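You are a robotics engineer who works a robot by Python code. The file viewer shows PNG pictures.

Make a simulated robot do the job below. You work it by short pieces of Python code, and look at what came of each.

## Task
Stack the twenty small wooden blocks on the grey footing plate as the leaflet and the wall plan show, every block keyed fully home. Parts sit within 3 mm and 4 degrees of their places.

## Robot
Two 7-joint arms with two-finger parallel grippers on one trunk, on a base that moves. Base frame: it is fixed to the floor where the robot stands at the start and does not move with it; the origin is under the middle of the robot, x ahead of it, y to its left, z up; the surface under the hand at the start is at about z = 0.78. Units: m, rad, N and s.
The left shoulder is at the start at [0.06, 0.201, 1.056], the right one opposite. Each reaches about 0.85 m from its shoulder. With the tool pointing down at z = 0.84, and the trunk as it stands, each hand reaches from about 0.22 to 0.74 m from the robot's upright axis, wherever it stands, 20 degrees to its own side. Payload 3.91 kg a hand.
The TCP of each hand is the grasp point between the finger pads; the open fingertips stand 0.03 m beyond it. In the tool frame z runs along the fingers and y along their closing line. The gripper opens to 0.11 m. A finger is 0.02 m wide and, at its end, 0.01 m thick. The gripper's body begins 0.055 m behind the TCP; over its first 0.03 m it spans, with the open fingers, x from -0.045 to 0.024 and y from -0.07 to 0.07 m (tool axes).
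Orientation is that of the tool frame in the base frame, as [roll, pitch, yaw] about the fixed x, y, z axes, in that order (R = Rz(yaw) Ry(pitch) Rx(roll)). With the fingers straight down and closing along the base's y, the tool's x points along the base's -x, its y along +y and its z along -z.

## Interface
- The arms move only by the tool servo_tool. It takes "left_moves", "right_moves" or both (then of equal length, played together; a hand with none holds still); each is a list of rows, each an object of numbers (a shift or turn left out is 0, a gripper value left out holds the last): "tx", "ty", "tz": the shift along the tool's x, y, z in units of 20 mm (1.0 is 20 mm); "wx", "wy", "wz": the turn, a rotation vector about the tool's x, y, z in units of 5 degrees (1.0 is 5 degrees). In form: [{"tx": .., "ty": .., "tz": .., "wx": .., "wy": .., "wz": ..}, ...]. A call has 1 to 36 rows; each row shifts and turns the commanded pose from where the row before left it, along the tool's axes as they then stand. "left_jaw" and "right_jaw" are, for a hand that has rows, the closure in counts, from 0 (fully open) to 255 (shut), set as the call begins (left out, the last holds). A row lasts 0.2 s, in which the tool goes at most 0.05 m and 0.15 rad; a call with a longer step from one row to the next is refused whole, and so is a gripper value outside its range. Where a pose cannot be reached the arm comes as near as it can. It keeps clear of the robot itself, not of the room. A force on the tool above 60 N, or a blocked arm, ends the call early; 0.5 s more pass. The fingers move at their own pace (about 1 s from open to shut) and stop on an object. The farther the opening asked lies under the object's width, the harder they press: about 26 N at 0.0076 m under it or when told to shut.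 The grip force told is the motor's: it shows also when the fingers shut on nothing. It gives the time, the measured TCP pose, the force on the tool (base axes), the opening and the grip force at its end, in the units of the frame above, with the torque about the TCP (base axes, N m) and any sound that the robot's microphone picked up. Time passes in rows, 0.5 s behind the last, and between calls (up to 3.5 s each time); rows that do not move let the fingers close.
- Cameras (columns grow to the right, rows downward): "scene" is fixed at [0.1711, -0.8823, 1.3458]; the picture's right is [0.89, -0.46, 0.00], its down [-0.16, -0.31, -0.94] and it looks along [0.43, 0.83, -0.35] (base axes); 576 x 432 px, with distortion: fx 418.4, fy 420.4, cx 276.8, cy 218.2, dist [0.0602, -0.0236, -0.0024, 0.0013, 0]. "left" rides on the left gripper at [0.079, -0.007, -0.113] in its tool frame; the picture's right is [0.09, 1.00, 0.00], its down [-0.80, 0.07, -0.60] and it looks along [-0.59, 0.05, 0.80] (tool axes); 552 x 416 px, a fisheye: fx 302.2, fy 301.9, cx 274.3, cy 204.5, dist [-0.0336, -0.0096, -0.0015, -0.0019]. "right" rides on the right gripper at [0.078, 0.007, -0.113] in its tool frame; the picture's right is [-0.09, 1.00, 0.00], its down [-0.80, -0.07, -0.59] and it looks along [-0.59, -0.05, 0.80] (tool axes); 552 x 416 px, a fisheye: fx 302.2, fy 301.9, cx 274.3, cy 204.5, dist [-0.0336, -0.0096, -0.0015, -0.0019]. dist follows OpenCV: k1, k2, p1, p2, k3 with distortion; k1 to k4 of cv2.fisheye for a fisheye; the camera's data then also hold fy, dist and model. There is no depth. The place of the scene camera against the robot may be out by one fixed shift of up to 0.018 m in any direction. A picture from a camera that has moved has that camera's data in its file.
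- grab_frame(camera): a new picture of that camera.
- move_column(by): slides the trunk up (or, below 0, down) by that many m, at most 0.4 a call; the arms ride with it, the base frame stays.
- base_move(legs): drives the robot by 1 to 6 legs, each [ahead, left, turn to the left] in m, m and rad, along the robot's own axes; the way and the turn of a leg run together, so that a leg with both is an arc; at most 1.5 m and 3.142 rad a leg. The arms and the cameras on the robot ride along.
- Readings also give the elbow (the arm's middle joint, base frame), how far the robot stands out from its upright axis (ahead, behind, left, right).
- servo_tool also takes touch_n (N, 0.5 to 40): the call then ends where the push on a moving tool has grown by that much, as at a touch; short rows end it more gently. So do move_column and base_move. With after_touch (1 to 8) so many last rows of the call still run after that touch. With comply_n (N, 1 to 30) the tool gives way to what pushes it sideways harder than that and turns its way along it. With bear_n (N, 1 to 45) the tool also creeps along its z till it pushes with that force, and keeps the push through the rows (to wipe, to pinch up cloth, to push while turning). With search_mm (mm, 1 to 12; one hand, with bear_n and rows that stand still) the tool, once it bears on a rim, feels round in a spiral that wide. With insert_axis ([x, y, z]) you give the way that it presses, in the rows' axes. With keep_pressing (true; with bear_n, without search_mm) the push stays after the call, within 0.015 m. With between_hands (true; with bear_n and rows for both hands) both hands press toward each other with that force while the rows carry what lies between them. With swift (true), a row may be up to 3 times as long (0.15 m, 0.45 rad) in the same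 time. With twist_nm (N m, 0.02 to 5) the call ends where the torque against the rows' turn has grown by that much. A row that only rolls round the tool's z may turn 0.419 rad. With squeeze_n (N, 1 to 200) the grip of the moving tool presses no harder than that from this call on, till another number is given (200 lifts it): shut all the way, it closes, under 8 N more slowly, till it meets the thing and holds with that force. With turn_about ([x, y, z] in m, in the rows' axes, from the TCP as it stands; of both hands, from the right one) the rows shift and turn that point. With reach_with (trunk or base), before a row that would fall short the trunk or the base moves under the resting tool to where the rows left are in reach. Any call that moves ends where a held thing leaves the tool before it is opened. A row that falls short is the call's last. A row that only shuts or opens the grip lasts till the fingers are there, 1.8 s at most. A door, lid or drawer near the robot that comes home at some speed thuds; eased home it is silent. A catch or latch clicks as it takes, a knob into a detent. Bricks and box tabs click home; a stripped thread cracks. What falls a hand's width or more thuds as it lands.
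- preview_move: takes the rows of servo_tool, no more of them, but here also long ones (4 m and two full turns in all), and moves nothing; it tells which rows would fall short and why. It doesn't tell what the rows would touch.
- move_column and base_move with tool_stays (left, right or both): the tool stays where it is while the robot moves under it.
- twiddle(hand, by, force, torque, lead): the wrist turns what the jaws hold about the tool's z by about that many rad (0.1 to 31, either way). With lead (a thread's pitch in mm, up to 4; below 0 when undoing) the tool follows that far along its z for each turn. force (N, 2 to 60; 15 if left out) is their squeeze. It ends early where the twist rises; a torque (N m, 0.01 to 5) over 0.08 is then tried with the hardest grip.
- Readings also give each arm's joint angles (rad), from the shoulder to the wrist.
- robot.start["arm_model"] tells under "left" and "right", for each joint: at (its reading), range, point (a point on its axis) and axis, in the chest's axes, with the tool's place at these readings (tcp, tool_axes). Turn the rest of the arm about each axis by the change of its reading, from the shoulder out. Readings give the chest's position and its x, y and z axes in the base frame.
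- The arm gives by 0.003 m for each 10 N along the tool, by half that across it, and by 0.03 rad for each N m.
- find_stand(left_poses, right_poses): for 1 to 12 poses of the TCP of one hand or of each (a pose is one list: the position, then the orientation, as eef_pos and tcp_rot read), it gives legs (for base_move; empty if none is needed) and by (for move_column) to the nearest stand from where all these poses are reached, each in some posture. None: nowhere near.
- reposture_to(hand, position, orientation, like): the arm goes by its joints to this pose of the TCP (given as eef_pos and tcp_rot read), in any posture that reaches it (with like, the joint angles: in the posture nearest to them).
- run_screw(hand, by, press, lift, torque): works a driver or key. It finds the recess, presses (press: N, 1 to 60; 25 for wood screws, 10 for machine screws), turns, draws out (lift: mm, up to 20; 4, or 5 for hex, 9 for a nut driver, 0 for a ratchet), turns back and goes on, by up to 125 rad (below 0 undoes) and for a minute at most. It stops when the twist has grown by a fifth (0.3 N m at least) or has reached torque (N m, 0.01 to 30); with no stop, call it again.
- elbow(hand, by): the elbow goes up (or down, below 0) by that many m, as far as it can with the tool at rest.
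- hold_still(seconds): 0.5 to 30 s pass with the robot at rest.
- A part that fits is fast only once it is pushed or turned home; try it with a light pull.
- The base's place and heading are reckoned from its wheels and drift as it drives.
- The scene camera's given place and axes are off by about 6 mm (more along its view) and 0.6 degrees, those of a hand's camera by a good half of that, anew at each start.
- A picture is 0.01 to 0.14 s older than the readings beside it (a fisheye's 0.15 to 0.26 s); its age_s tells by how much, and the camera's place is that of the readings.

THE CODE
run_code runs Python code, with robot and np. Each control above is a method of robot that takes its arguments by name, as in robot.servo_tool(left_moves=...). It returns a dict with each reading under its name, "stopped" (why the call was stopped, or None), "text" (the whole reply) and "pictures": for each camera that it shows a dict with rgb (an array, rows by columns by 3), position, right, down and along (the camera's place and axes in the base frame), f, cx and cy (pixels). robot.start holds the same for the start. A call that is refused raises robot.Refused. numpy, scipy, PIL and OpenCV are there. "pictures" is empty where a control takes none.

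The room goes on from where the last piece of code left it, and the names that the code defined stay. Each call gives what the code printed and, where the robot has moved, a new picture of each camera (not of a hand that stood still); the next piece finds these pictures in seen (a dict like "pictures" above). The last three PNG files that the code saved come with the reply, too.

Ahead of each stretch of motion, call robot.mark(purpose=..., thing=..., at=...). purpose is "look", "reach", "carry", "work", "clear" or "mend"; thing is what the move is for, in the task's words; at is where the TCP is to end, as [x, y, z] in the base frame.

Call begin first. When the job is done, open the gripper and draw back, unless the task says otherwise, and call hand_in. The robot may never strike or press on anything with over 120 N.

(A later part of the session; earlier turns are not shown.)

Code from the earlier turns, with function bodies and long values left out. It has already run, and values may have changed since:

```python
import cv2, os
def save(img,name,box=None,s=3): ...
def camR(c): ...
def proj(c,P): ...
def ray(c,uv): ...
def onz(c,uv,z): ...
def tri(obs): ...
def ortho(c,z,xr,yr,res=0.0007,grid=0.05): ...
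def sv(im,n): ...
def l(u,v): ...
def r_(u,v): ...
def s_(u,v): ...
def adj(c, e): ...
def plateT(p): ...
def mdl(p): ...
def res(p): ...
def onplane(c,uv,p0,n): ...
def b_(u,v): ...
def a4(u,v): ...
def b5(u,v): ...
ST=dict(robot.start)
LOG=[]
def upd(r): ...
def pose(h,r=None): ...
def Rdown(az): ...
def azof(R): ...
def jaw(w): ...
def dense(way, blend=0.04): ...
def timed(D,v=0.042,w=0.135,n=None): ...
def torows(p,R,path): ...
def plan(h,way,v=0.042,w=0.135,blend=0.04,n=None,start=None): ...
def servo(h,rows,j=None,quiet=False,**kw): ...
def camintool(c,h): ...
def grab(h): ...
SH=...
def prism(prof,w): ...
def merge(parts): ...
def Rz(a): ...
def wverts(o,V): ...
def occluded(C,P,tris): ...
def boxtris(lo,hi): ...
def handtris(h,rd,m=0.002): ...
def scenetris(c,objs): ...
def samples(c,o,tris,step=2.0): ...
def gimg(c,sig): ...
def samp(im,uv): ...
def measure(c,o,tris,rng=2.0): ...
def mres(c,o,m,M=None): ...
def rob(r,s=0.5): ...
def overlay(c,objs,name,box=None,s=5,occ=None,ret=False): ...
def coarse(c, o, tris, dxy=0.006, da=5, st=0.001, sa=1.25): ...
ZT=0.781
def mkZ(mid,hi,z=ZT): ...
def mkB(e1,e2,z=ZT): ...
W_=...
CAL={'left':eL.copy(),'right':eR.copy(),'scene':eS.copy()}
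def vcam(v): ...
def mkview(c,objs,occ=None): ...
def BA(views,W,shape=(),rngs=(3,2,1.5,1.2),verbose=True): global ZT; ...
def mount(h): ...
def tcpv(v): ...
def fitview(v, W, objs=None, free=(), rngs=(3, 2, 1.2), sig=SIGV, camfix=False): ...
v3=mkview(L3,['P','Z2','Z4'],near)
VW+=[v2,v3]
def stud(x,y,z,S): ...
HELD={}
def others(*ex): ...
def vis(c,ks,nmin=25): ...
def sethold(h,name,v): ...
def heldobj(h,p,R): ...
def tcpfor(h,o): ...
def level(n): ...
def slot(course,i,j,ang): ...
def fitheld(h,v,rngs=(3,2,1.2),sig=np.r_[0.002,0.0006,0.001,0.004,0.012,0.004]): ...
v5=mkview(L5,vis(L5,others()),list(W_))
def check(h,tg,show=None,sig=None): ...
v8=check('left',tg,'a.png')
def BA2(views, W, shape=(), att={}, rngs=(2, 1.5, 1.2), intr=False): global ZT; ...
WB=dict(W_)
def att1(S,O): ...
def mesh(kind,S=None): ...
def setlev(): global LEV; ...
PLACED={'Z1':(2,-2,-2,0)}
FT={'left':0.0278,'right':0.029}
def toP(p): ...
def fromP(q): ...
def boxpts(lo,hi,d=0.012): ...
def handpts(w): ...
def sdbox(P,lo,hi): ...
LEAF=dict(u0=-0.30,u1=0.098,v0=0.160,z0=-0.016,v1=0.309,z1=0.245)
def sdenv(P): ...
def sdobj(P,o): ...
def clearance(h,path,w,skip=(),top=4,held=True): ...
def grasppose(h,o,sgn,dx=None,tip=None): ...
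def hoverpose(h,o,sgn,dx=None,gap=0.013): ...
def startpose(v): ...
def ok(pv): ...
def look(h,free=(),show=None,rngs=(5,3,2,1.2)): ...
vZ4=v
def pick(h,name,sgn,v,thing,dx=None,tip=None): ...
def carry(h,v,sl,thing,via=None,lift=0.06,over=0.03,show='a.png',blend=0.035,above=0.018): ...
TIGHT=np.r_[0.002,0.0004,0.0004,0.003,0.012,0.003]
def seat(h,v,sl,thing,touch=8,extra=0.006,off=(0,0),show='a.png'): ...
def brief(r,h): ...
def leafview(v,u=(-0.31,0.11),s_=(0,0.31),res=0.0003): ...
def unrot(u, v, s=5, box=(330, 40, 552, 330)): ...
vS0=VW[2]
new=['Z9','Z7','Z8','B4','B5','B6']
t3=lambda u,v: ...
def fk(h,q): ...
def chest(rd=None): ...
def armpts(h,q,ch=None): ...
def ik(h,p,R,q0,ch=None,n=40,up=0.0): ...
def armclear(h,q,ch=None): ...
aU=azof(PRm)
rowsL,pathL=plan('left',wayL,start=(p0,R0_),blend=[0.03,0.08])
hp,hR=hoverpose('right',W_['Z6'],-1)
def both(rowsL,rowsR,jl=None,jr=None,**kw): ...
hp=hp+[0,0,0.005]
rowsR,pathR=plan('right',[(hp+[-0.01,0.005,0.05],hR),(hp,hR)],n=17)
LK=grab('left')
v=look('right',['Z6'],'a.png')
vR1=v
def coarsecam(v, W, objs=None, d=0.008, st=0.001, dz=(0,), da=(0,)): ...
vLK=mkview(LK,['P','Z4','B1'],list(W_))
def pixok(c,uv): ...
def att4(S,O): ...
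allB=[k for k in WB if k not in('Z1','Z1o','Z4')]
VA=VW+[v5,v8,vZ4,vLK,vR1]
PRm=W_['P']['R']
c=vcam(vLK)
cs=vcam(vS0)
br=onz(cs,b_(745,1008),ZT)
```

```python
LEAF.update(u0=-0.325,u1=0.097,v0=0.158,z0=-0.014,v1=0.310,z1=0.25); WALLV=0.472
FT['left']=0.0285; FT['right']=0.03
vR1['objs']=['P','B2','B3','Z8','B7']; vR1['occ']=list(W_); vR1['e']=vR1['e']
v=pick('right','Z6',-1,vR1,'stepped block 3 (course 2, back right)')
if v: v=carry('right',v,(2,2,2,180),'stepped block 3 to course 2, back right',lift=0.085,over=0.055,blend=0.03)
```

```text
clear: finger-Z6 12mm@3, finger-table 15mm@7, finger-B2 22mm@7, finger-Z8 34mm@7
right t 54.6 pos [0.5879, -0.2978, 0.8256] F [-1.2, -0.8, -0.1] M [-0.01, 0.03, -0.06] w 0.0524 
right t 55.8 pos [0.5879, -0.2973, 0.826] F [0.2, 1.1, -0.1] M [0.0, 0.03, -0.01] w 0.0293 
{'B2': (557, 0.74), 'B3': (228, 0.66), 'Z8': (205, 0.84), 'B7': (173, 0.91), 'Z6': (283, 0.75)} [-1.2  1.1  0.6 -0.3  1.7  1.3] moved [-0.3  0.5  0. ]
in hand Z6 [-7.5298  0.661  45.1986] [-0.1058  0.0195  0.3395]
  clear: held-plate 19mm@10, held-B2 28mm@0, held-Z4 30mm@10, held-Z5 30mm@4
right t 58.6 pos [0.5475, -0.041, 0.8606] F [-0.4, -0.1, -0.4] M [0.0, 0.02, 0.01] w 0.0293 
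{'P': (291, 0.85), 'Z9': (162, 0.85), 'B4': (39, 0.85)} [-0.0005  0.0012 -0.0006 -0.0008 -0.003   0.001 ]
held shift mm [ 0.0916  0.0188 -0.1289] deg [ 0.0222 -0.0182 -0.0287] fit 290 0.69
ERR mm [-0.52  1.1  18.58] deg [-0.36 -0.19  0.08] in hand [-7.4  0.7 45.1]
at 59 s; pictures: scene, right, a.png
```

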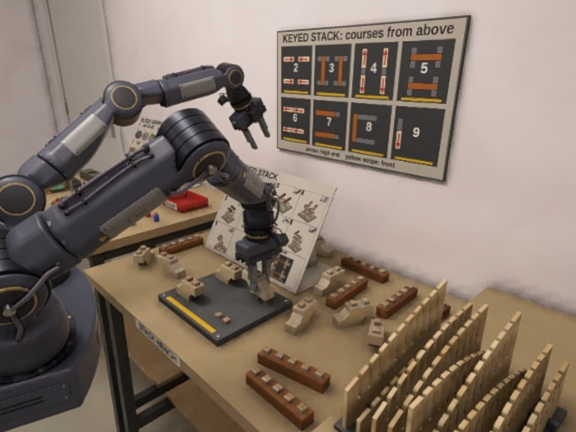

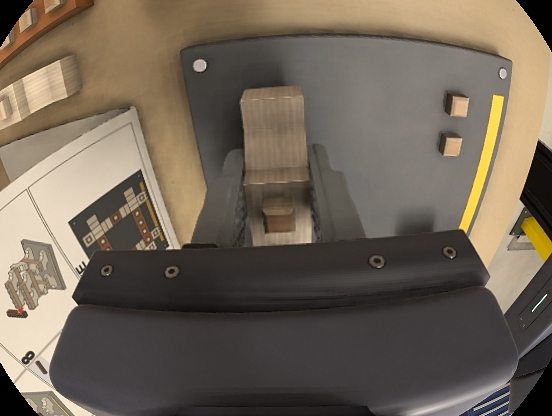

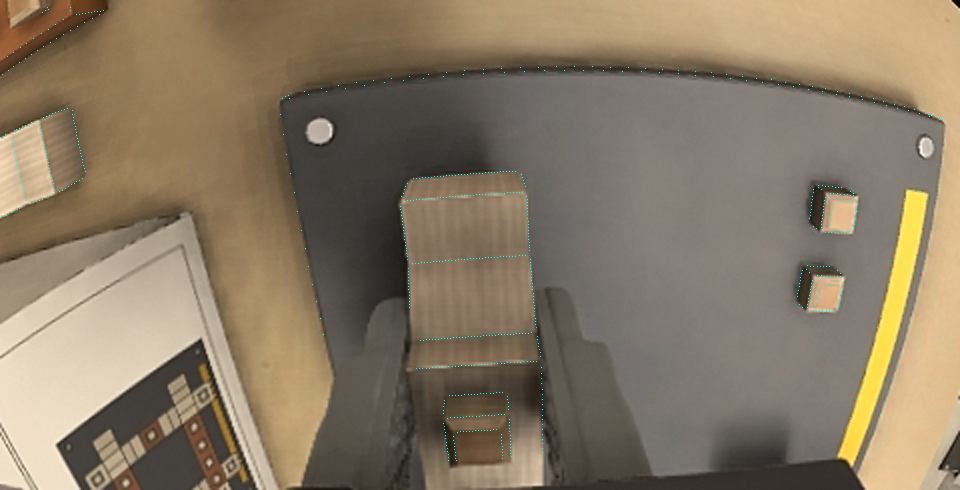

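```python
vH3=v
v=seat('right',v,(2,2,2,180),'key stepped block 3 home')
```

```text
right t 61.2 pos [0.5471, -0.0411, 0.8441] F [1.1, -0.4, -0.1] M [-0.03, -0.05, -0.03] w 0.0293 STOP: stopped in row 10 (right hand): the force on the tool changed by as much as
{'P': (277, 0.89), 'Z9': (123, 0.77), 'B4': (23, 0.78)} [-0.0014  0.0008  0.0016 -0.0013 -0.0028  0.0007]
held shift mm [-0.0232 -0.0095 -0.0736] deg [ 0.0319 -0.1044 -0.0401] fit 281 0.71
ERR mm [ 0.42 -0.53  0.36] deg [0.03 0.07 0.07] in hand [-7.5  0.7 45. ]
at 61 s; pictures: scene, right, a.png
```

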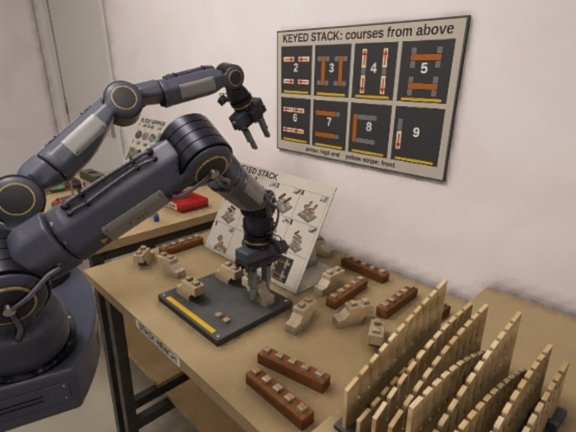

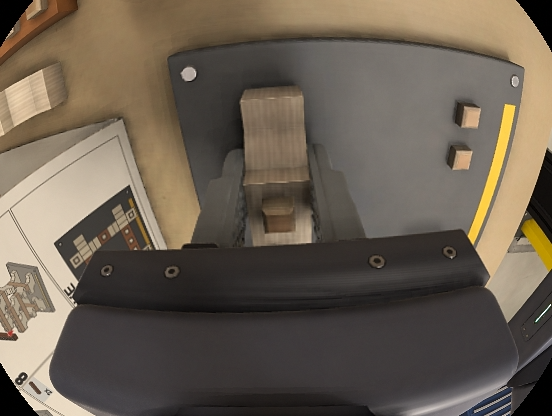

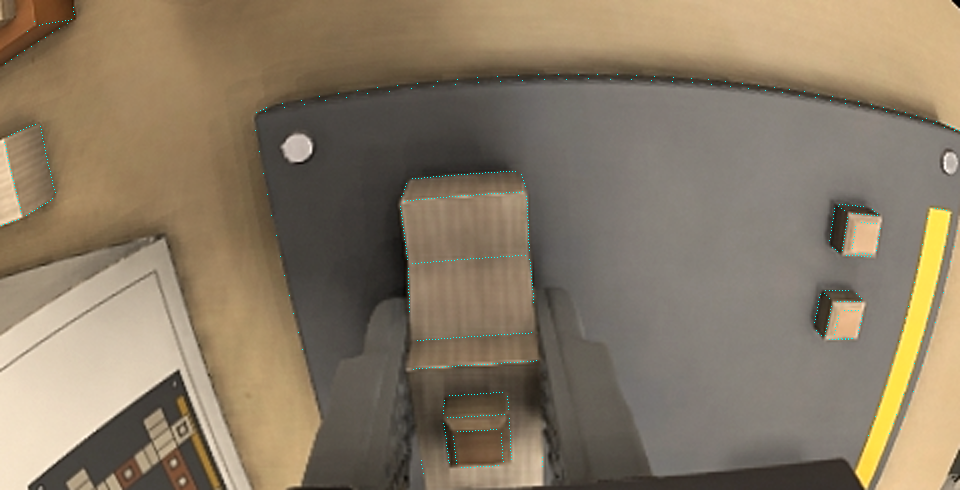

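```python
def done(h,sl):
    n=HELD[h][0]; PLACED[n]=sl; W_[n]=slot(*sl); del HELD[h]
def tohover(h,v,name,sgn,rise=0.052,over=0.015,via=None,blend=0.03,n=None,dx=None,w=0.052,gap=0.013):
    p0,R0_=startpose(v) if v else pose(h); hp,hR=hoverpose(h,W_[name],sgn,dx,gap)
    way=via(p0,R0_,hp,hR) if via else [(p0+[0,0,rise],R0_),(hp+[0,0,over],hR)]
    rows,path=plan(h,way+[(hp,hR)],start=(p0,R0_),blend=blend,n=n); clearance(h,path,w); return rows,hp
vS3=v; done('right',(2,2,2,180))
rowsR,hpR=tohover('right',vS3,'Z5',-1,rise=0.056,over=0.012,blend=0.015)
rowsL,hpL=tohover('left',None,'B1',-1,via=lambda p0,R0_,hp,hR:[(fromP([-0.33,0.16,0.31]),Rdown(aU+np.radians(215))),(hp+[0,0,0.08],hR)],blend=0.07)
print(len(rowsR),len(rowsL))
robot.mark(purpose='reach',thing='stepped block 4 (right hand) and the first beam (left hand)',at=hpR.tolist())
r=both(rowsL,[{},{}]+rowsR,None,jaw(0.052))
vB1=look('left',['B1'],'b.png')
v=look('right',['Z5'],'a.png')
```

```text
clear: finger-Z6 11mm@0, finger-Z5 23mm@14, finger-plate 29mm@0, finger-table 45mm@0
  clear: finger-B1 22mm@16, finger-leaflet 43mm@0, finger-table 44mm@16, finger-sideL 56mm@16
15 17
left t 65.1 pos [0.464, 0.384, 0.8566] F [0.1, 0.1, 0.2] M [-0.03, 0.02, 0.0] w 0.0523 
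right t 65.1 pos [0.5904, -0.1615, 0.8822] F [-0.6, -1.4, -0.2] M [0.02, -0.05, 0.0] w 0.0519 
{'Z2': (22, 0.95), 'B1': (478, 0.79)} [ 0.1  0.1  0.9 -1.6  0.4 -0.6]
  B1 shift mm [-0.2  0.1  0. ] deg -0.3
{'P': (98, 0.95), 'Z4': (104, 0.87), 'Z6': (352, 0.94), 'Z8': (251, 0.77), 'Z5': (359, 0.81)} [-0.1  0.1  0.6  2.9 -1.5  2.6]
  Z5 shift mm [ 0.3 -0.2  0. ] deg -0.3
at 65 s; pictures: scene, right, left, b.png, a.png
```

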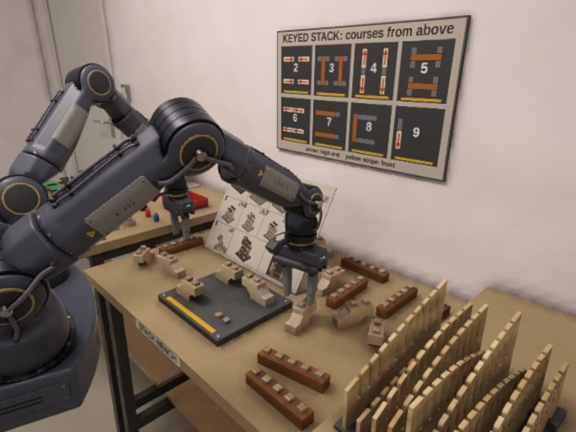

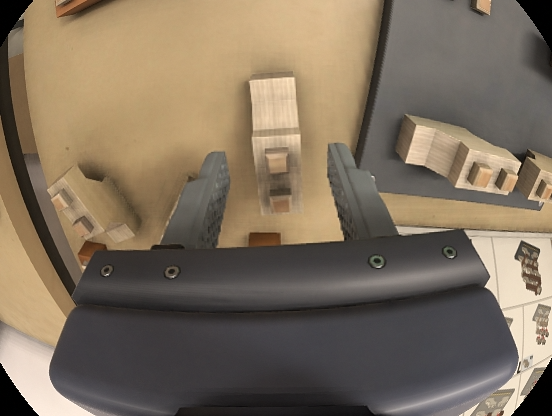

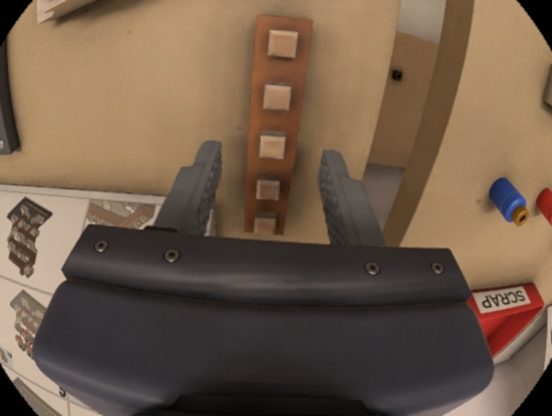

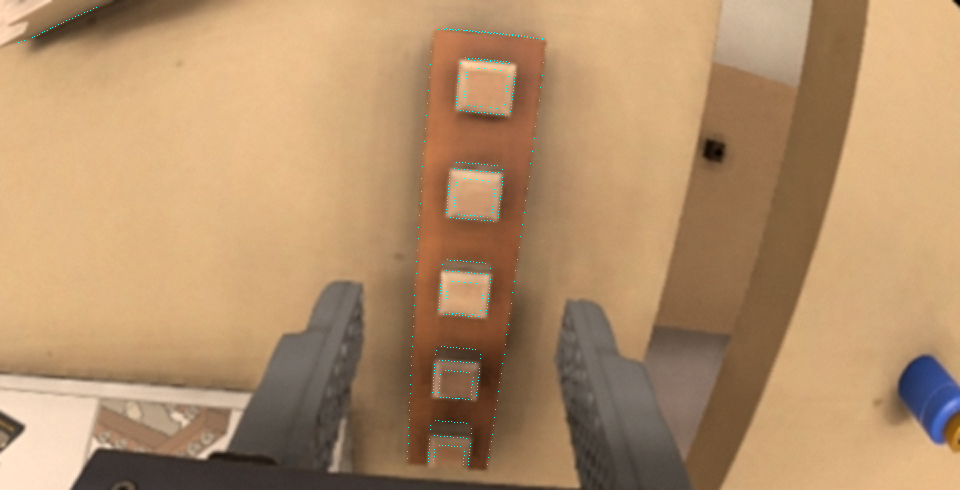

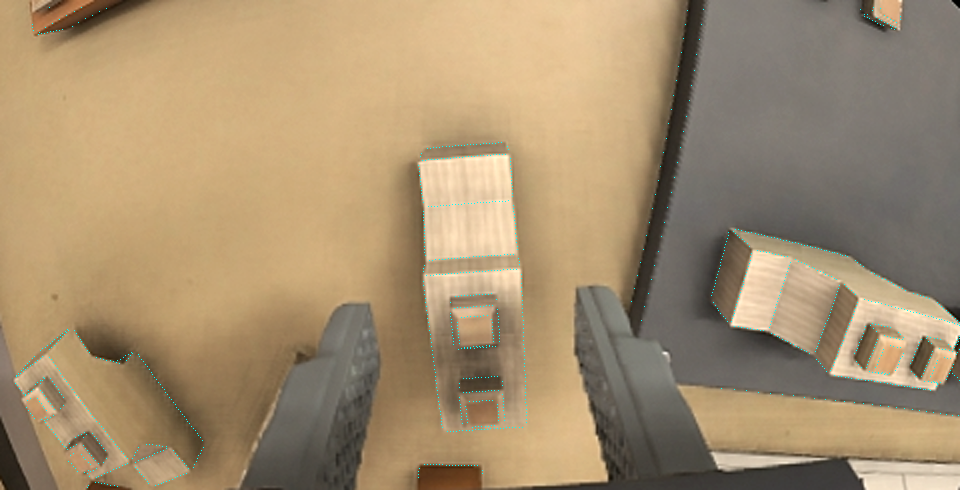

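```python
def good(v,tol=2.5): return v is not None and np.hypot(*v['err'][:2])<tol and np.abs(v['rerr']).max()<1.5 and 13<v['err'][2]<24
v=pick('right','Z5',-1,v,'stepped block 4 (course 2, front right)')
if v: v=carry('right',v,(2,2,-2,180),'stepped block 4 to course 2, front right',lift=0.055,over=0.02,show='b.png')
if good(v): v=seat('right',v,(2,2,-2,180),'key stepped block 4 home')
```

```text
clear: finger-Z5 11mm@4, finger-table 15mm@7, finger-plate 28mm@7, body-Z5 42mm@7
right t 67.9 pos [0.5922, -0.1597, 0.8256] F [1.0, 0.3, 0.3] M [-0.02, -0.02, 0.03] w 0.0519 
right t 69.1 pos [0.5922, -0.1599, 0.8255] F [1.3, 0.5, 1.8] M [-0.03, 0.07, -0.01] w 0.0292 
{'P': (44, 0.98), 'Z6': (316, 0.93), 'Z7': (33, 0.67), 'Z8': (163, 0.8), 'Z5': (292, 0.76)} [-0.   0.6  0.4 -1.2 -0.5 -0.2] moved [-0.1  0.3  0. ]
in hand Z5 [-6.4483  1.0195 44.0269] [-0.423   0.2939 -0.3902]
  clear: held-plate 19mm@12, held-Z6 22mm@6, held-Z1 30mm@12, finger-plate 33mm@12
right t 72.9 pos [0.4331, -0.072, 0.8622] F [-0.1, 0.3, 0.9] M [0.0, 0.01, -0.03] w 0.0292 
{'P': (142, 0.92), 'Z6': (337, 0.97), 'Z13': (37, 0.36)} [-0.002   0.0014  0.0012 -0.0024 -0.0011 -0.0003]
held shift mm [ 0.0792  0.0075 -0.0096] deg [ 0.0323 -0.1153  0.0117] fit 288 0.76
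ERR mm [-0.67  1.08 20.59] deg [-0.19 -0.71 -0.07] in hand [-6.4  1.  44. ]
right t 75.4 pos [0.4318, -0.0732, 0.8424] F [0.2, 0.7, -0.5] M [0.03, 0.0, 0.02] w 0.0292 STOP: stopped in row 10 (right hand): the force on the tool changed by as much as
{'P': (138, 0.94), 'Z6': (302, 0.98), 'Z13': (30, 0.37)} [-0.0022  0.0005  0.0015 -0.0021 -0.0015 -0.0012]
held shift mm [-0.1049 -0.0105 -0.04  ] deg [ 0.0156 -0.1297  0.0309] fit 286 0.74
ERR mm [ 0.27 -0.    0.33] deg [ 0.26 -0.05  0.18] in hand [-6.5  1.  44. ]
at 75 s; pictures: scene, right, b.png, a.png
```

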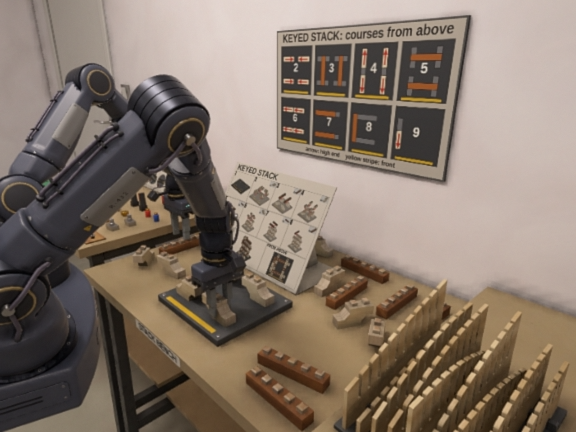

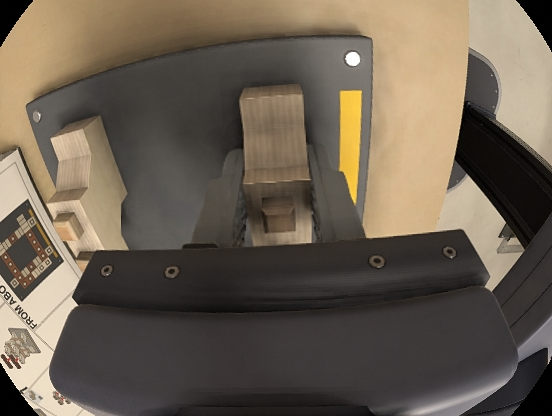

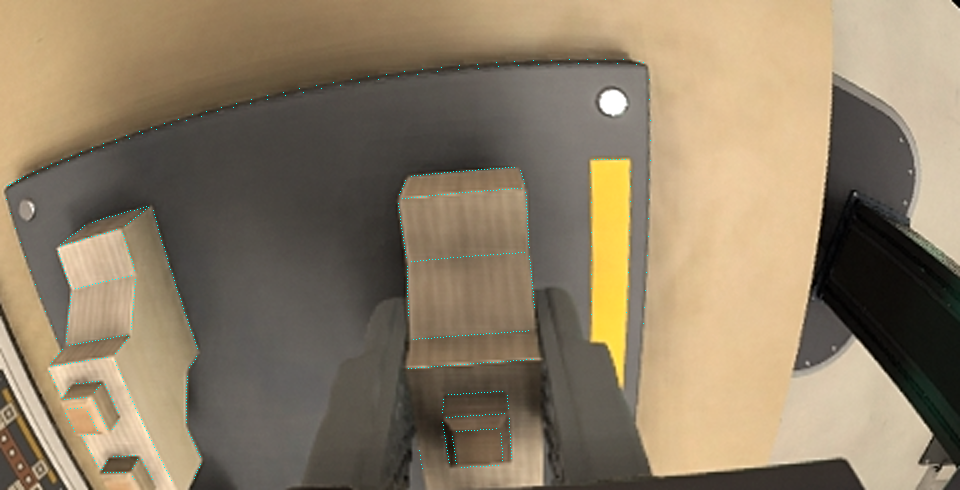

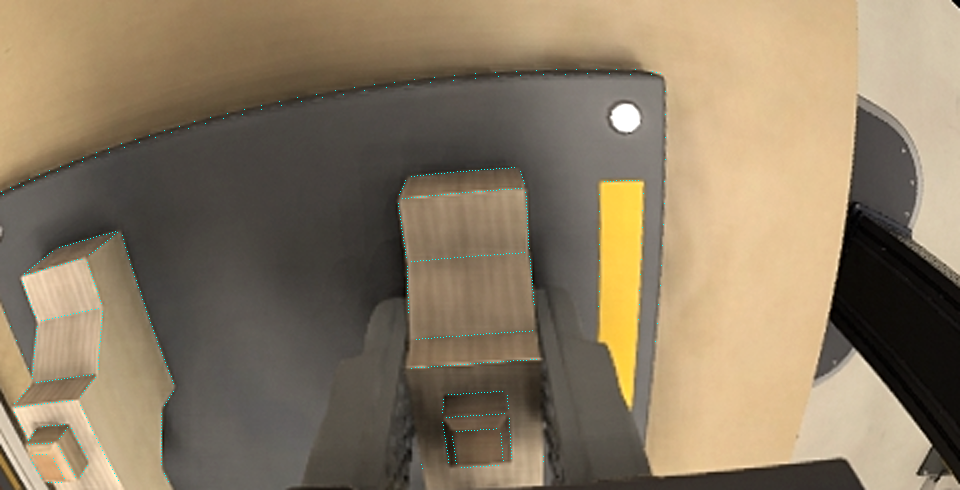

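```python
vS4=v
_scenetris=scenetris
def scenetris(c,objs):
    Lf=LEAF; q=fromP([[Lf['u0'],Lf['v0'],Lf['z0']],[Lf['u1'],Lf['v0'],Lf['z0']],[Lf['u1'],Lf['v1'],Lf['z1']],[Lf['u0'],Lf['v1'],Lf['z1']]])
    return np.concatenate([_scenetris(c,objs),q[[[0,1,2],[0,2,3]]]])
def toolplane(c,h,rd,axis,off,ar,zr,res=0.0004):
    # resample the picture on a plane of the tool frame (axis 0: x-z plane at y=off; axis 1: y-z plane at x=off)
    p,R=pose(h,rd); A,Z=np.meshgrid(np.arange(ar[0],ar[1],res),np.arange(zr[0],zr[1],res)); Q=np.zeros(A.shape+(3,)); Q[...,axis]=A; Q[...,1-axis]=off; Q[...,2]=Z
    uv=proj(c,p+Q@R.T).astype(np.float32); im=cv2.remap(np.ascontiguousarray(c['rgb']),uv[...,0],uv[...,1],cv2.INTER_CUBIC); im=np.clip(im*1.6,0,255).astype(np.uint8)
    for a in np.arange(-0.14,0.141,0.02):
        for z in np.arange(-0.3,0.041,0.02):
            cv2.drawMarker(im,(int((a-ar[0])/res),int((z-zr[0])/res)),(255,255,0) if abs(a)<1e-6 or abs(z)<1e-6 else (0,255,255),cv2.MARKER_CROSS,5,1)
    return im
Sn=grab('scene'); cn_=adj(Sn,CAL['scene'])
sv(np.hstack([toolplane(cs,'right',robot.start,0,0,(-0.1,0.15),(-0.3,0.05)),toolplane(cn_,'right',ST,1,0,(-0.12,0.12),(-0.3,0.05))]),'a.png')
c1=vcam(VW[3])
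for uv in[(125,230),(200,390),(260,520),(325,670)]: print('yoke edge at z=.82',onz(c1,t3(*uv),0.82))
for uv in[(315,1105),(360,1000),(400,880)]: print('scene',onz(cs,a4(*uv),0.82))
save(vH3['c'],'b.png',(440,150,552,416),4)
print('strut',toP(onz(cs,b5(135,250),ZT+0.004)),toP(onz(cs,b5(78,268),ZT+0.004)),'foot rear',toP(onz(cs,b5(145,232),ZT+0.004)))
W_['Z10']=mkZ(onz(cs,b5(152,112),ZT+0.057),onz(cs,b5(125,103),ZT+0.057),ZT); print(toP(W_['Z10']['p']),np.degrees(azof(PRm.T@W_['Z10']['R'])))
overlay(cs,[W_['Z10'],W_['B6']],'c.png',box=(305,225,365,275),s=16)
```

```text
yoke edge at z=.82 [0.1345 0.2315 0.82  ]
yoke edge at z=.82 [0.1563 0.1813 0.82  ]
yoke edge at z=.82 [0.1691 0.1393 0.82  ]
yoke edge at z=.82 [0.1789 0.0836 0.82  ]
scene [ 0.1281 -0.2341  0.82  ]
scene [ 0.1493 -0.1772  0.82  ]
scene [ 0.1735 -0.0966  0.82  ]
strut [ 0.0211  0.3265 -0.0123] [ 0.0138  0.2844 -0.0123] foot rear [ 0.0091  0.3491 -0.0123]
[-0.0261  0.3979 -0.0163] -176.0314398573316
at 75 s; pictures: a.png, b.png, c.png
```

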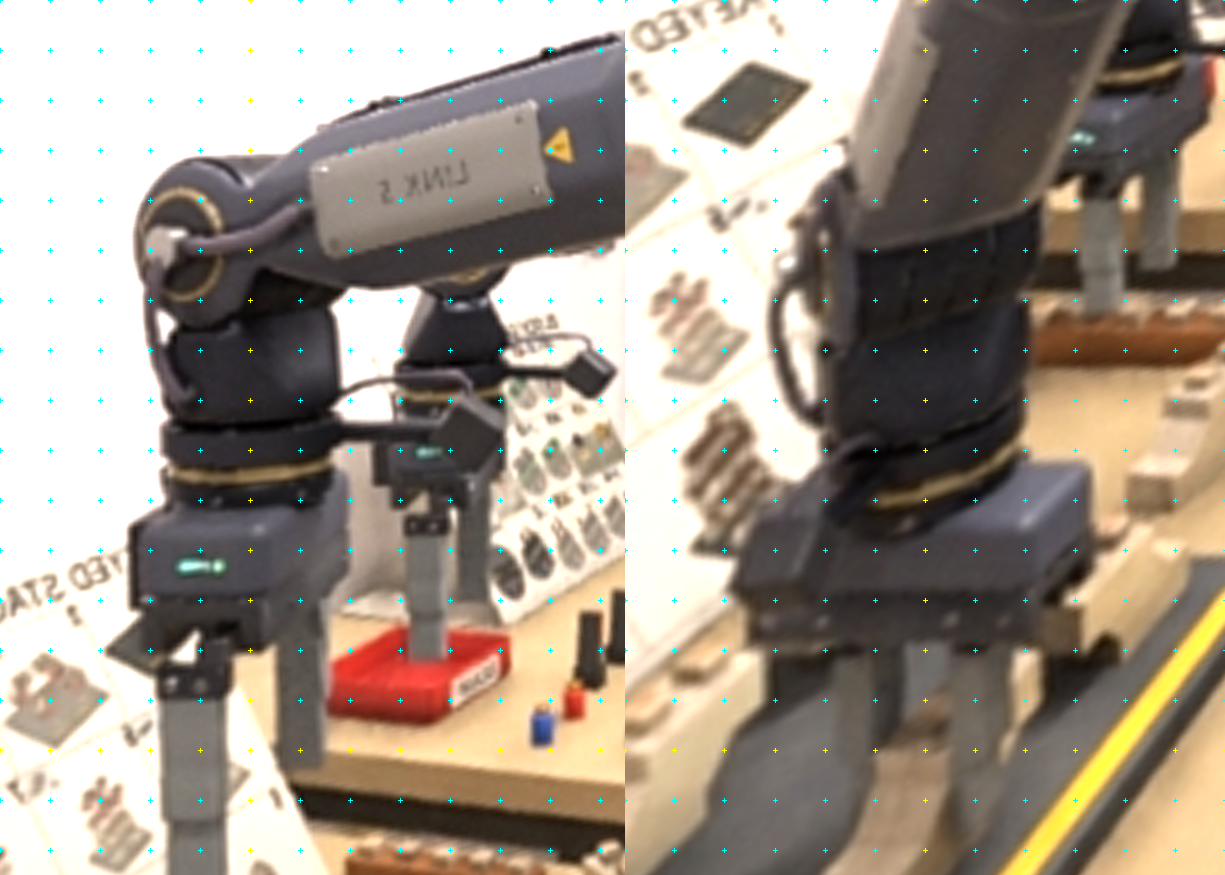

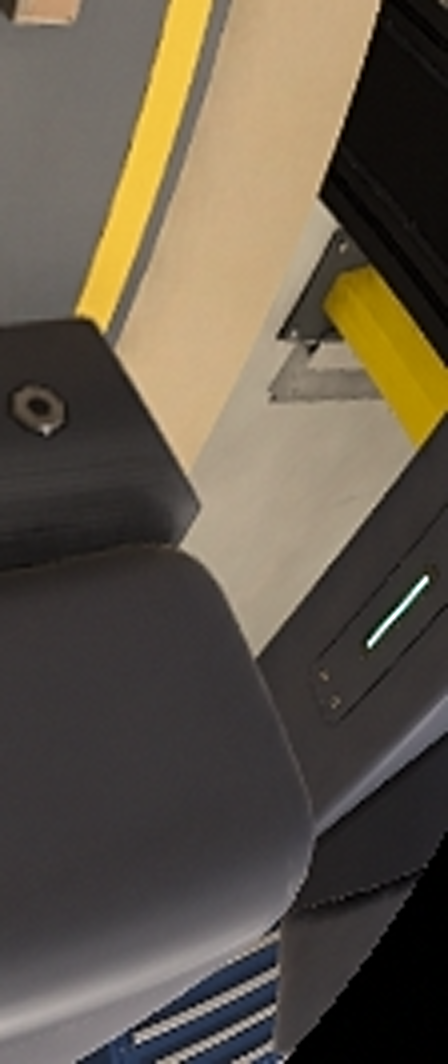

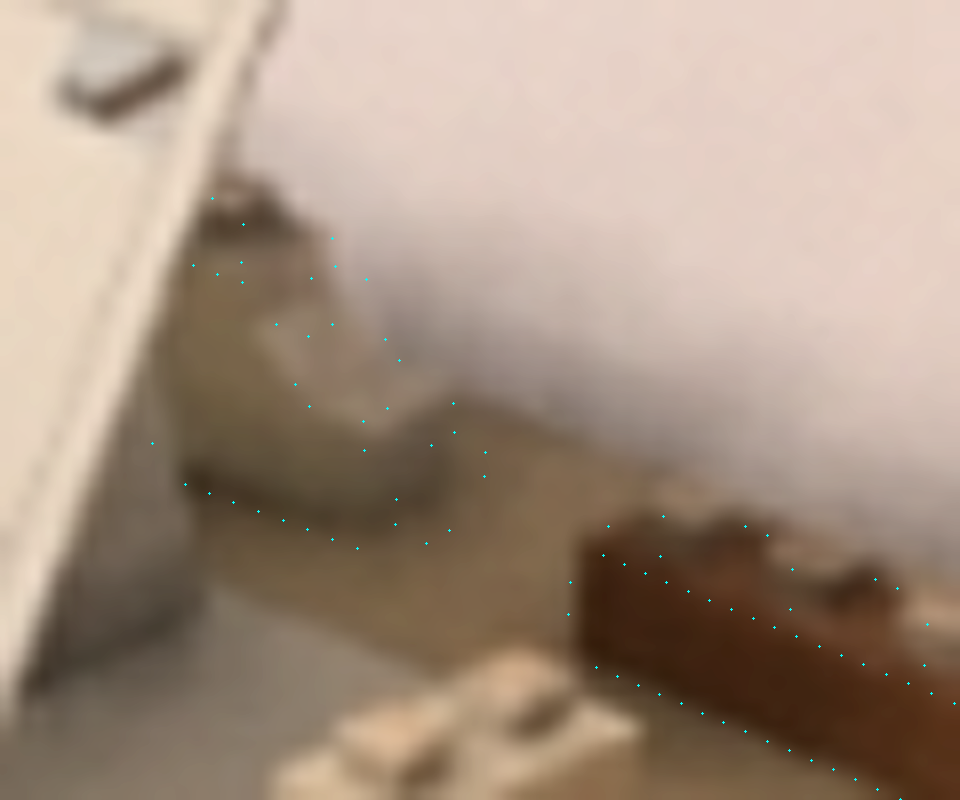

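```python
def handpts(w):
    parts={}; f=[]
    for sg in(-1,1):
        for th,z0,z1 in((0.01,0.012,0.03),(0.015,-0.01,0.012),(0.018,-0.055,-0.01)):
            ys=sorted([sg*w/2,sg*(w/2+th)]); f.append(boxpts((-0.01,ys[0],z0),(0.01,ys[1],z1),0.005))
    parts['finger']=np.concatenate(f); yb=max(0.064,w/2+0.016)
    parts['body']=np.concatenate([boxpts((-0.026,-yb,-0.108),(0.026,yb,-0.055)),boxpts((-0.046,-0.022,-0.105),(-0.02,0.022,-0.055))])
    parts['wrist']=np.array([(r*np.cos(a),r*np.sin(a),z) for z,r in((-0.115,.038),(-0.135,.04),(-0.155,.043),(-0.175,.048),(-0.19,.053),(-0.205,.055),(-0.22,.053),(-0.24,.04)) for a in np.arange(0,6.28,0.3)])
    parts['cam']=np.concatenate([boxpts((0.068,-0.028,-0.148),(0.108,0.028,-0.103)),boxpts((0.03,-0.012,-0.15),(0.07,0.012,-0.12))])
    return parts
W_['Z10']['p']=fromP([-0.036,0.405,-SH['pt']]); vS0['occ']=['Z10']; print(fitview(vS0,W_,[],['Z10'],rngs=(1.5,1.2),camfix=True),toP(W_['Z10']['p']),np.degrees(azof(PRm.T@W_['Z10']['R'])))
done('right',(2,2,-2,180))
rowsR,hpR=tohover('right',vS4,'B2',1,rise=0.056,over=0.03,blend=0.025)
robot.mark(purpose='reach',thing='second beam (course 3, right)',at=hpR.tolist())
if ok(robot.preview_move(right_moves=rowsR)):
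    r=servo('right',[{},{}]+rowsR,jaw(0.052)); vB2=look('right',['B2'],'b.png')
    vB1=look('left',['B1'])
    v=pick('left','B1',-1,vB1,'first beam (course 3, left)')
    if v: v=carry('left',v,(3,-2,0,90),'first beam to course 3, left',lift=0.10,over=0.022,blend=0.04)
```

```text
{'Z10': (19, 0.43)} [-0.0373  0.4032 -0.0163] -175.47404127600063
  clear: finger-Z5 10mm@0, finger-B2 23mm@9, finger-plate 28mm@0, finger-B3 28mm@9
right t 78.8 pos [0.4981, -0.2924, 0.8581] F [0.2, 0.2, 0.6] M [0.01, 0.0, 0.01] w 0.0521 
{'B3': (367, 0.75), 'Z9': (86, 0.71), 'Z7': (132, 0.92), 'Z8': (67, 0.87), 'B4': (89, 0.97), 'B2': (537, 0.81)} [-1.7  0.   0.   1.5  1.4 -0.1]
  B2 shift mm [0.1 0.2 0. ] deg -0.0
{'Z2': (22, 0.95), 'B1': (479, 0.77)} [ 0.1  0.1  0.9 -1.7  0.5 -0.5]
  B1 shift mm [-0.   0.1  0. ] deg 0.0
  clear: finger-table 2mm@5, finger-B1 11mm@2, finger-sideL 51mm@4, body-sideL 52mm@5
left t 81.3 pos [0.462, 0.3846, 0.8149] F [-0.2, 0.1, -0.3] M [-0.01, -0.03, 0.0] w 0.0523 
left t 82.2 pos [0.4607, 0.3844, 0.8137] F [-0.1, 0.4, -0.7] M [0.0, 0.03, 0.01] w 0.029 
{'B1': (414, 0.38)}
{'B1': (381, 0.44)} [ 0.   0.1 -0.  -0.7 -0.1 -0.1] moved [-1.8  0.3  0. ]
in hand B1 [-0.7242  0.827  32.3971] [-0.0851 -0.0729  0.37  ]
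  clear: held-Z4 7mm@11, held-Z1 7mm@11, held-Z3 26mm@0, held-leaflet 27mm@0
left t 85.8 pos [0.4535, 0.0646, 0.8966] F [-1.3, 0.3, -0.2] M [0.01, 0.03, 0.0] w 0.029 
{'P': (68, 1.0), 'Z1': (283, 0.49), 'Z2': (272, 0.85), 'Z3': (44, 0.56), 'Z5': (358, 0.6), 'Z6': (216, 0.83), 'Z7': (88, 0.74)} [ 0.0005  0.0001 -0.     -0.0011 -0.0013 -0.0002]
held shift mm [0.1442 0.0282 0.4555] deg [ 0.0114 -0.2559 -0.014 ] fit 441 0.7
ERR mm [-0.07  0.18 17.43] deg [ 0.02 -0.33 -0.15] in hand [-0.6  0.9 32.9]
at 86 s; pictures: scene, right, left, b.png, a.png
```

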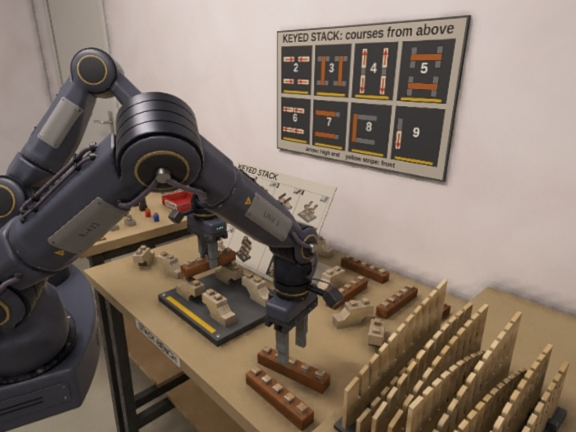

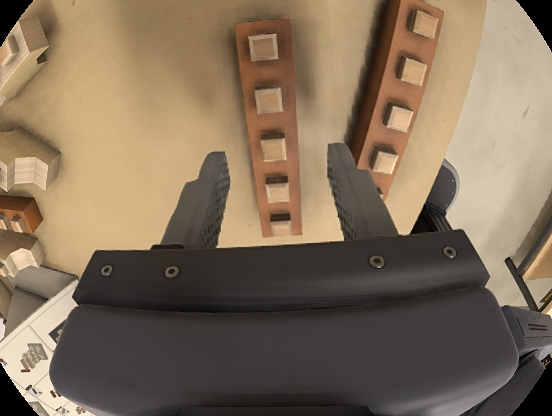

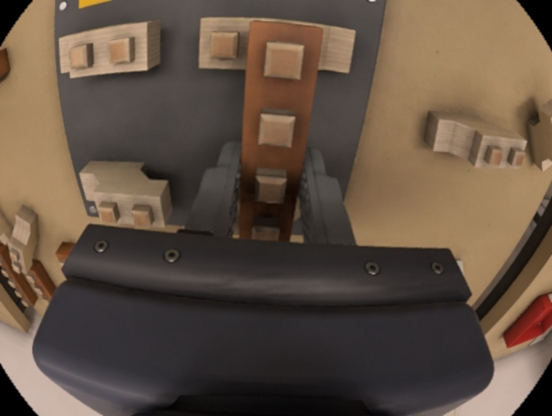

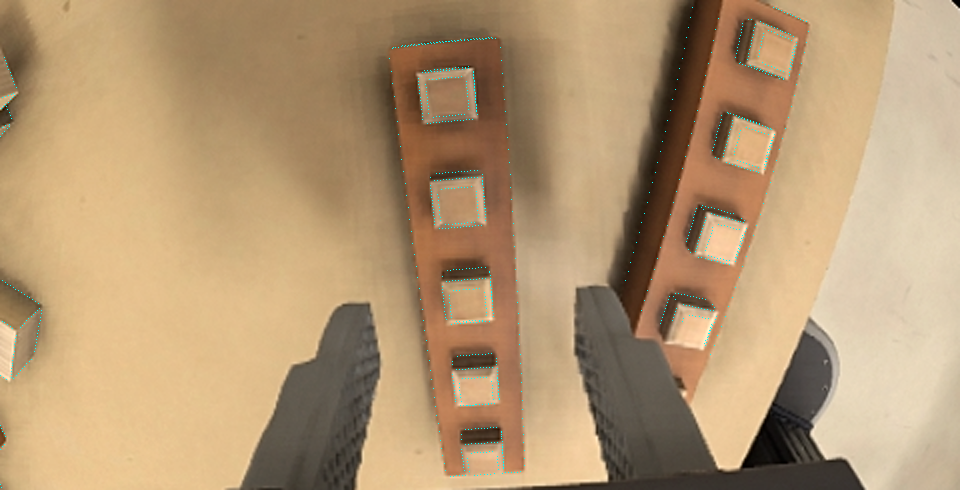

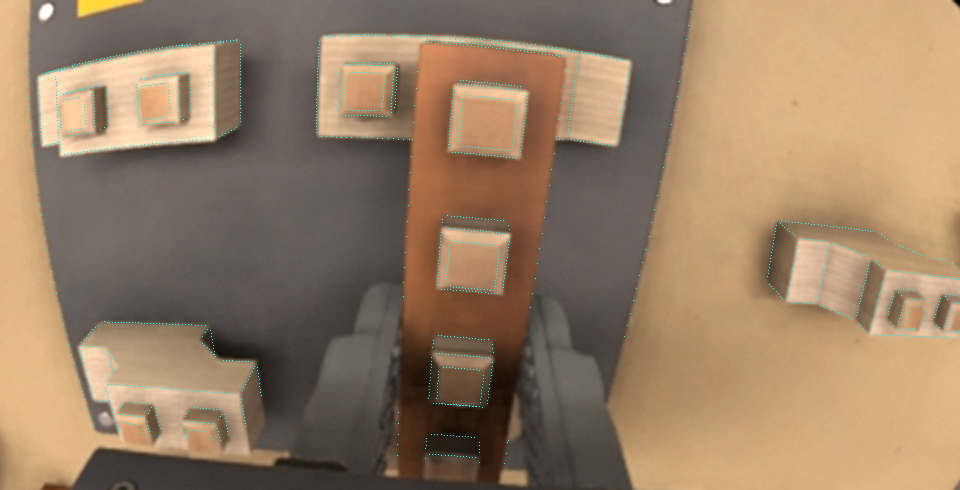

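```python
fitheld('left',v,sig=np.r_[0.002,0.0005,0.002,0.004,0.012,0.004]); print(HELD['left'][1])
v=seat('left',v,(3,-2,0,90),'key the first beam home')
```

```text
held shift mm [-0.0367  0.0024  0.3709] deg [ 0.0211  0.0964 -0.0039] fit 439 0.73
[-0.0006  0.0009  0.0332]
left t 88.3 pos [0.4526, 0.0646, 0.8816] F [-0.4, -0.3, -0.5] M [0.02, 0.0, 0.01] w 0.029 STOP: stopped in row 10 (left hand): the force on the tool changed by as much as 
{'P': (65, 1.0), 'Z1': (283, 0.64), 'Z2': (281, 0.84), 'Z3': (32, 0.33), 'Z5': (389, 0.67), 'Z6': (155, 0.72), 'Z7': (83, 0.76)} [-0.0008  0.0002 -0.0004 -0.0029  0.0021 -0.0016]
held shift mm [ 0.0001 -0.0133  0.1257] deg [ 0.0044  0.0244 -0.    ] fit 446 0.71
ERR mm [-0.15  0.44  1.21] deg [ 0.06 -0.36 -0.16] in hand [-0.6  0.8 33.3]
at 88 s; pictures: scene, left, a.png
```

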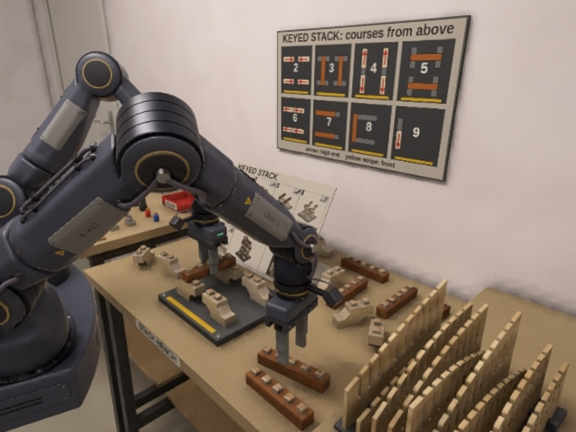

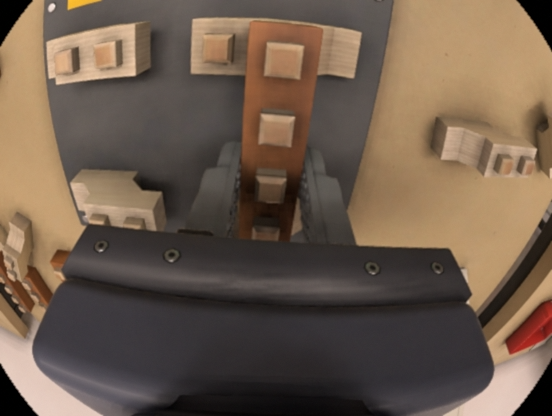

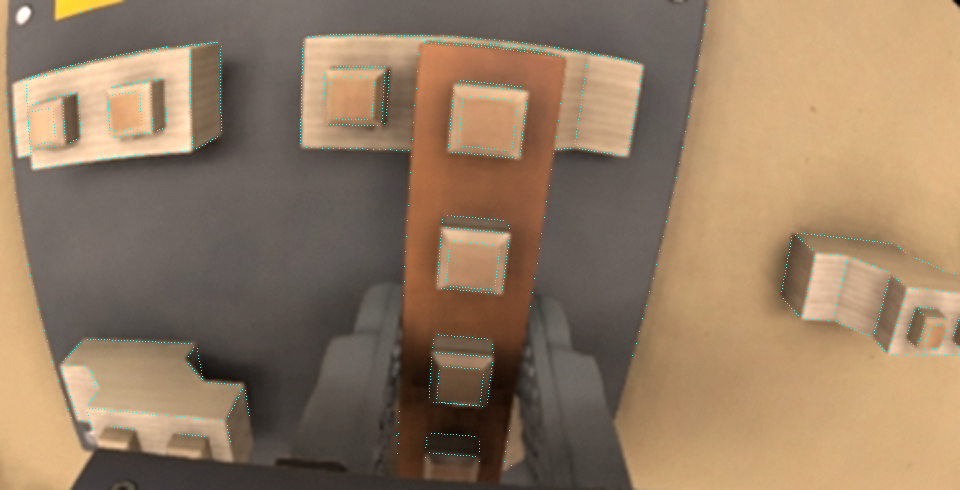

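```python
r=servo('left',[{'tz':0.1},{'tz':0.06},{}]); v=check('left',slot(3,-2,0,90),None,TIGHT)
```

```text
left t 88.9 pos [0.4527, 0.0645, 0.8815] F [-1.0, 1.6, 9.1] M [0.07, 0.04, 0.02] w 0.029 
{'P': (64, 1.0), 'Z1': (283, 0.66), 'Z2': (279, 0.84), 'Z3': (29, 0.33), 'Z5': (385, 0.64), 'Z6': (155, 0.77), 'Z7': (82, 0.74)} [-0.0008  0.0002 -0.0003 -0.0029  0.002  -0.0015]
held shift mm [-0.001   0.0038  0.0911] deg [0.0045 0.0307 0.0025] fit 441 0.7
ERR mm [-0.06  0.45  1.09] deg [ 0.06 -0.33 -0.16] in hand [-0.6  0.8 33.4]
at 89 s; pictures: scene
```

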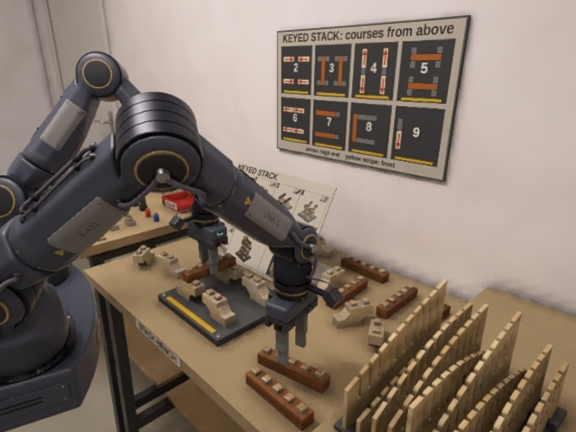

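```python
vS5=v
LEV={2:0.0014,3:0.0496,4:0.0734,5:0.1216,6:0.1454,7:0.1936,8:0.2176,9:0.2414}
cL0=vcam(VW[0]); cB=vcam(vB1)
for nm,obs in(('tray FR',[(cL0,l(1482,558)),(cs,a4(725,303)),(cB,(467,292))]),('tray BR',[(cL0,l(1455,738)),(cs,a4(835,285))]),('tray FL',[(cL0,l(1640,540)),(cs,a4(650,262))]),('blue top',[(cL0,l(1538,419)),(cs,a4(623,335)),(cB,(520,214))])):
    p,e=tri(obs); print(nm,toP(p),e)
print('side table corner',[toP(onz(cs,a4(318,485),z)) for z in(0.80,0.82,0.84)],[toP(onz(cB,(470,20),z)) for z in(0.80,0.82,0.84)])
print('post L',toP(onz(vcam(v3),(2,110),0.0)),'post R',toP(onz(vcam(vH3),(440+335/4,150+300/4),0.0)),'robot',toP([0,0,0]))
```

```text
tray FR [-0.4953  0.1682  0.0749] [array([4.3, 1.1]), array([-3.1,  2.4]), array([-16.6,  13.4])]
tray BR [-0.5194  0.3136  0.0631] [array([ 0. , -0.5]), array([ 0.2, -0.2])]
tray FL [-0.5979  0.1601  0.0977] [array([-1.1,  3.3]), array([-1.6,  0.5])]
blue top [-0.5119  0.0904  0.0688] [array([ 0.1, -0.1]), array([-0.1, -0. ]), array([-0.6,  0.4])]
side table corner [array([-0.5304, -0.1637,  0.0024]), array([-0.4836, -0.1771,  0.0224]), array([-0.4368, -0.1904,  0.0424])] [array([-0.4773, -0.0067,  0.0024]), array([-0.4633, -0.0036,  0.0224]), array([-0.4494, -0.0005,  0.0424])]
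post L [-0.8042 -1.326  -0.7976] post R [-0.8375 -1.3367 -0.7976] robot [-0.1215 -0.4554 -0.7976]
at 89 s; pictures: none, as the robot has not moved
```

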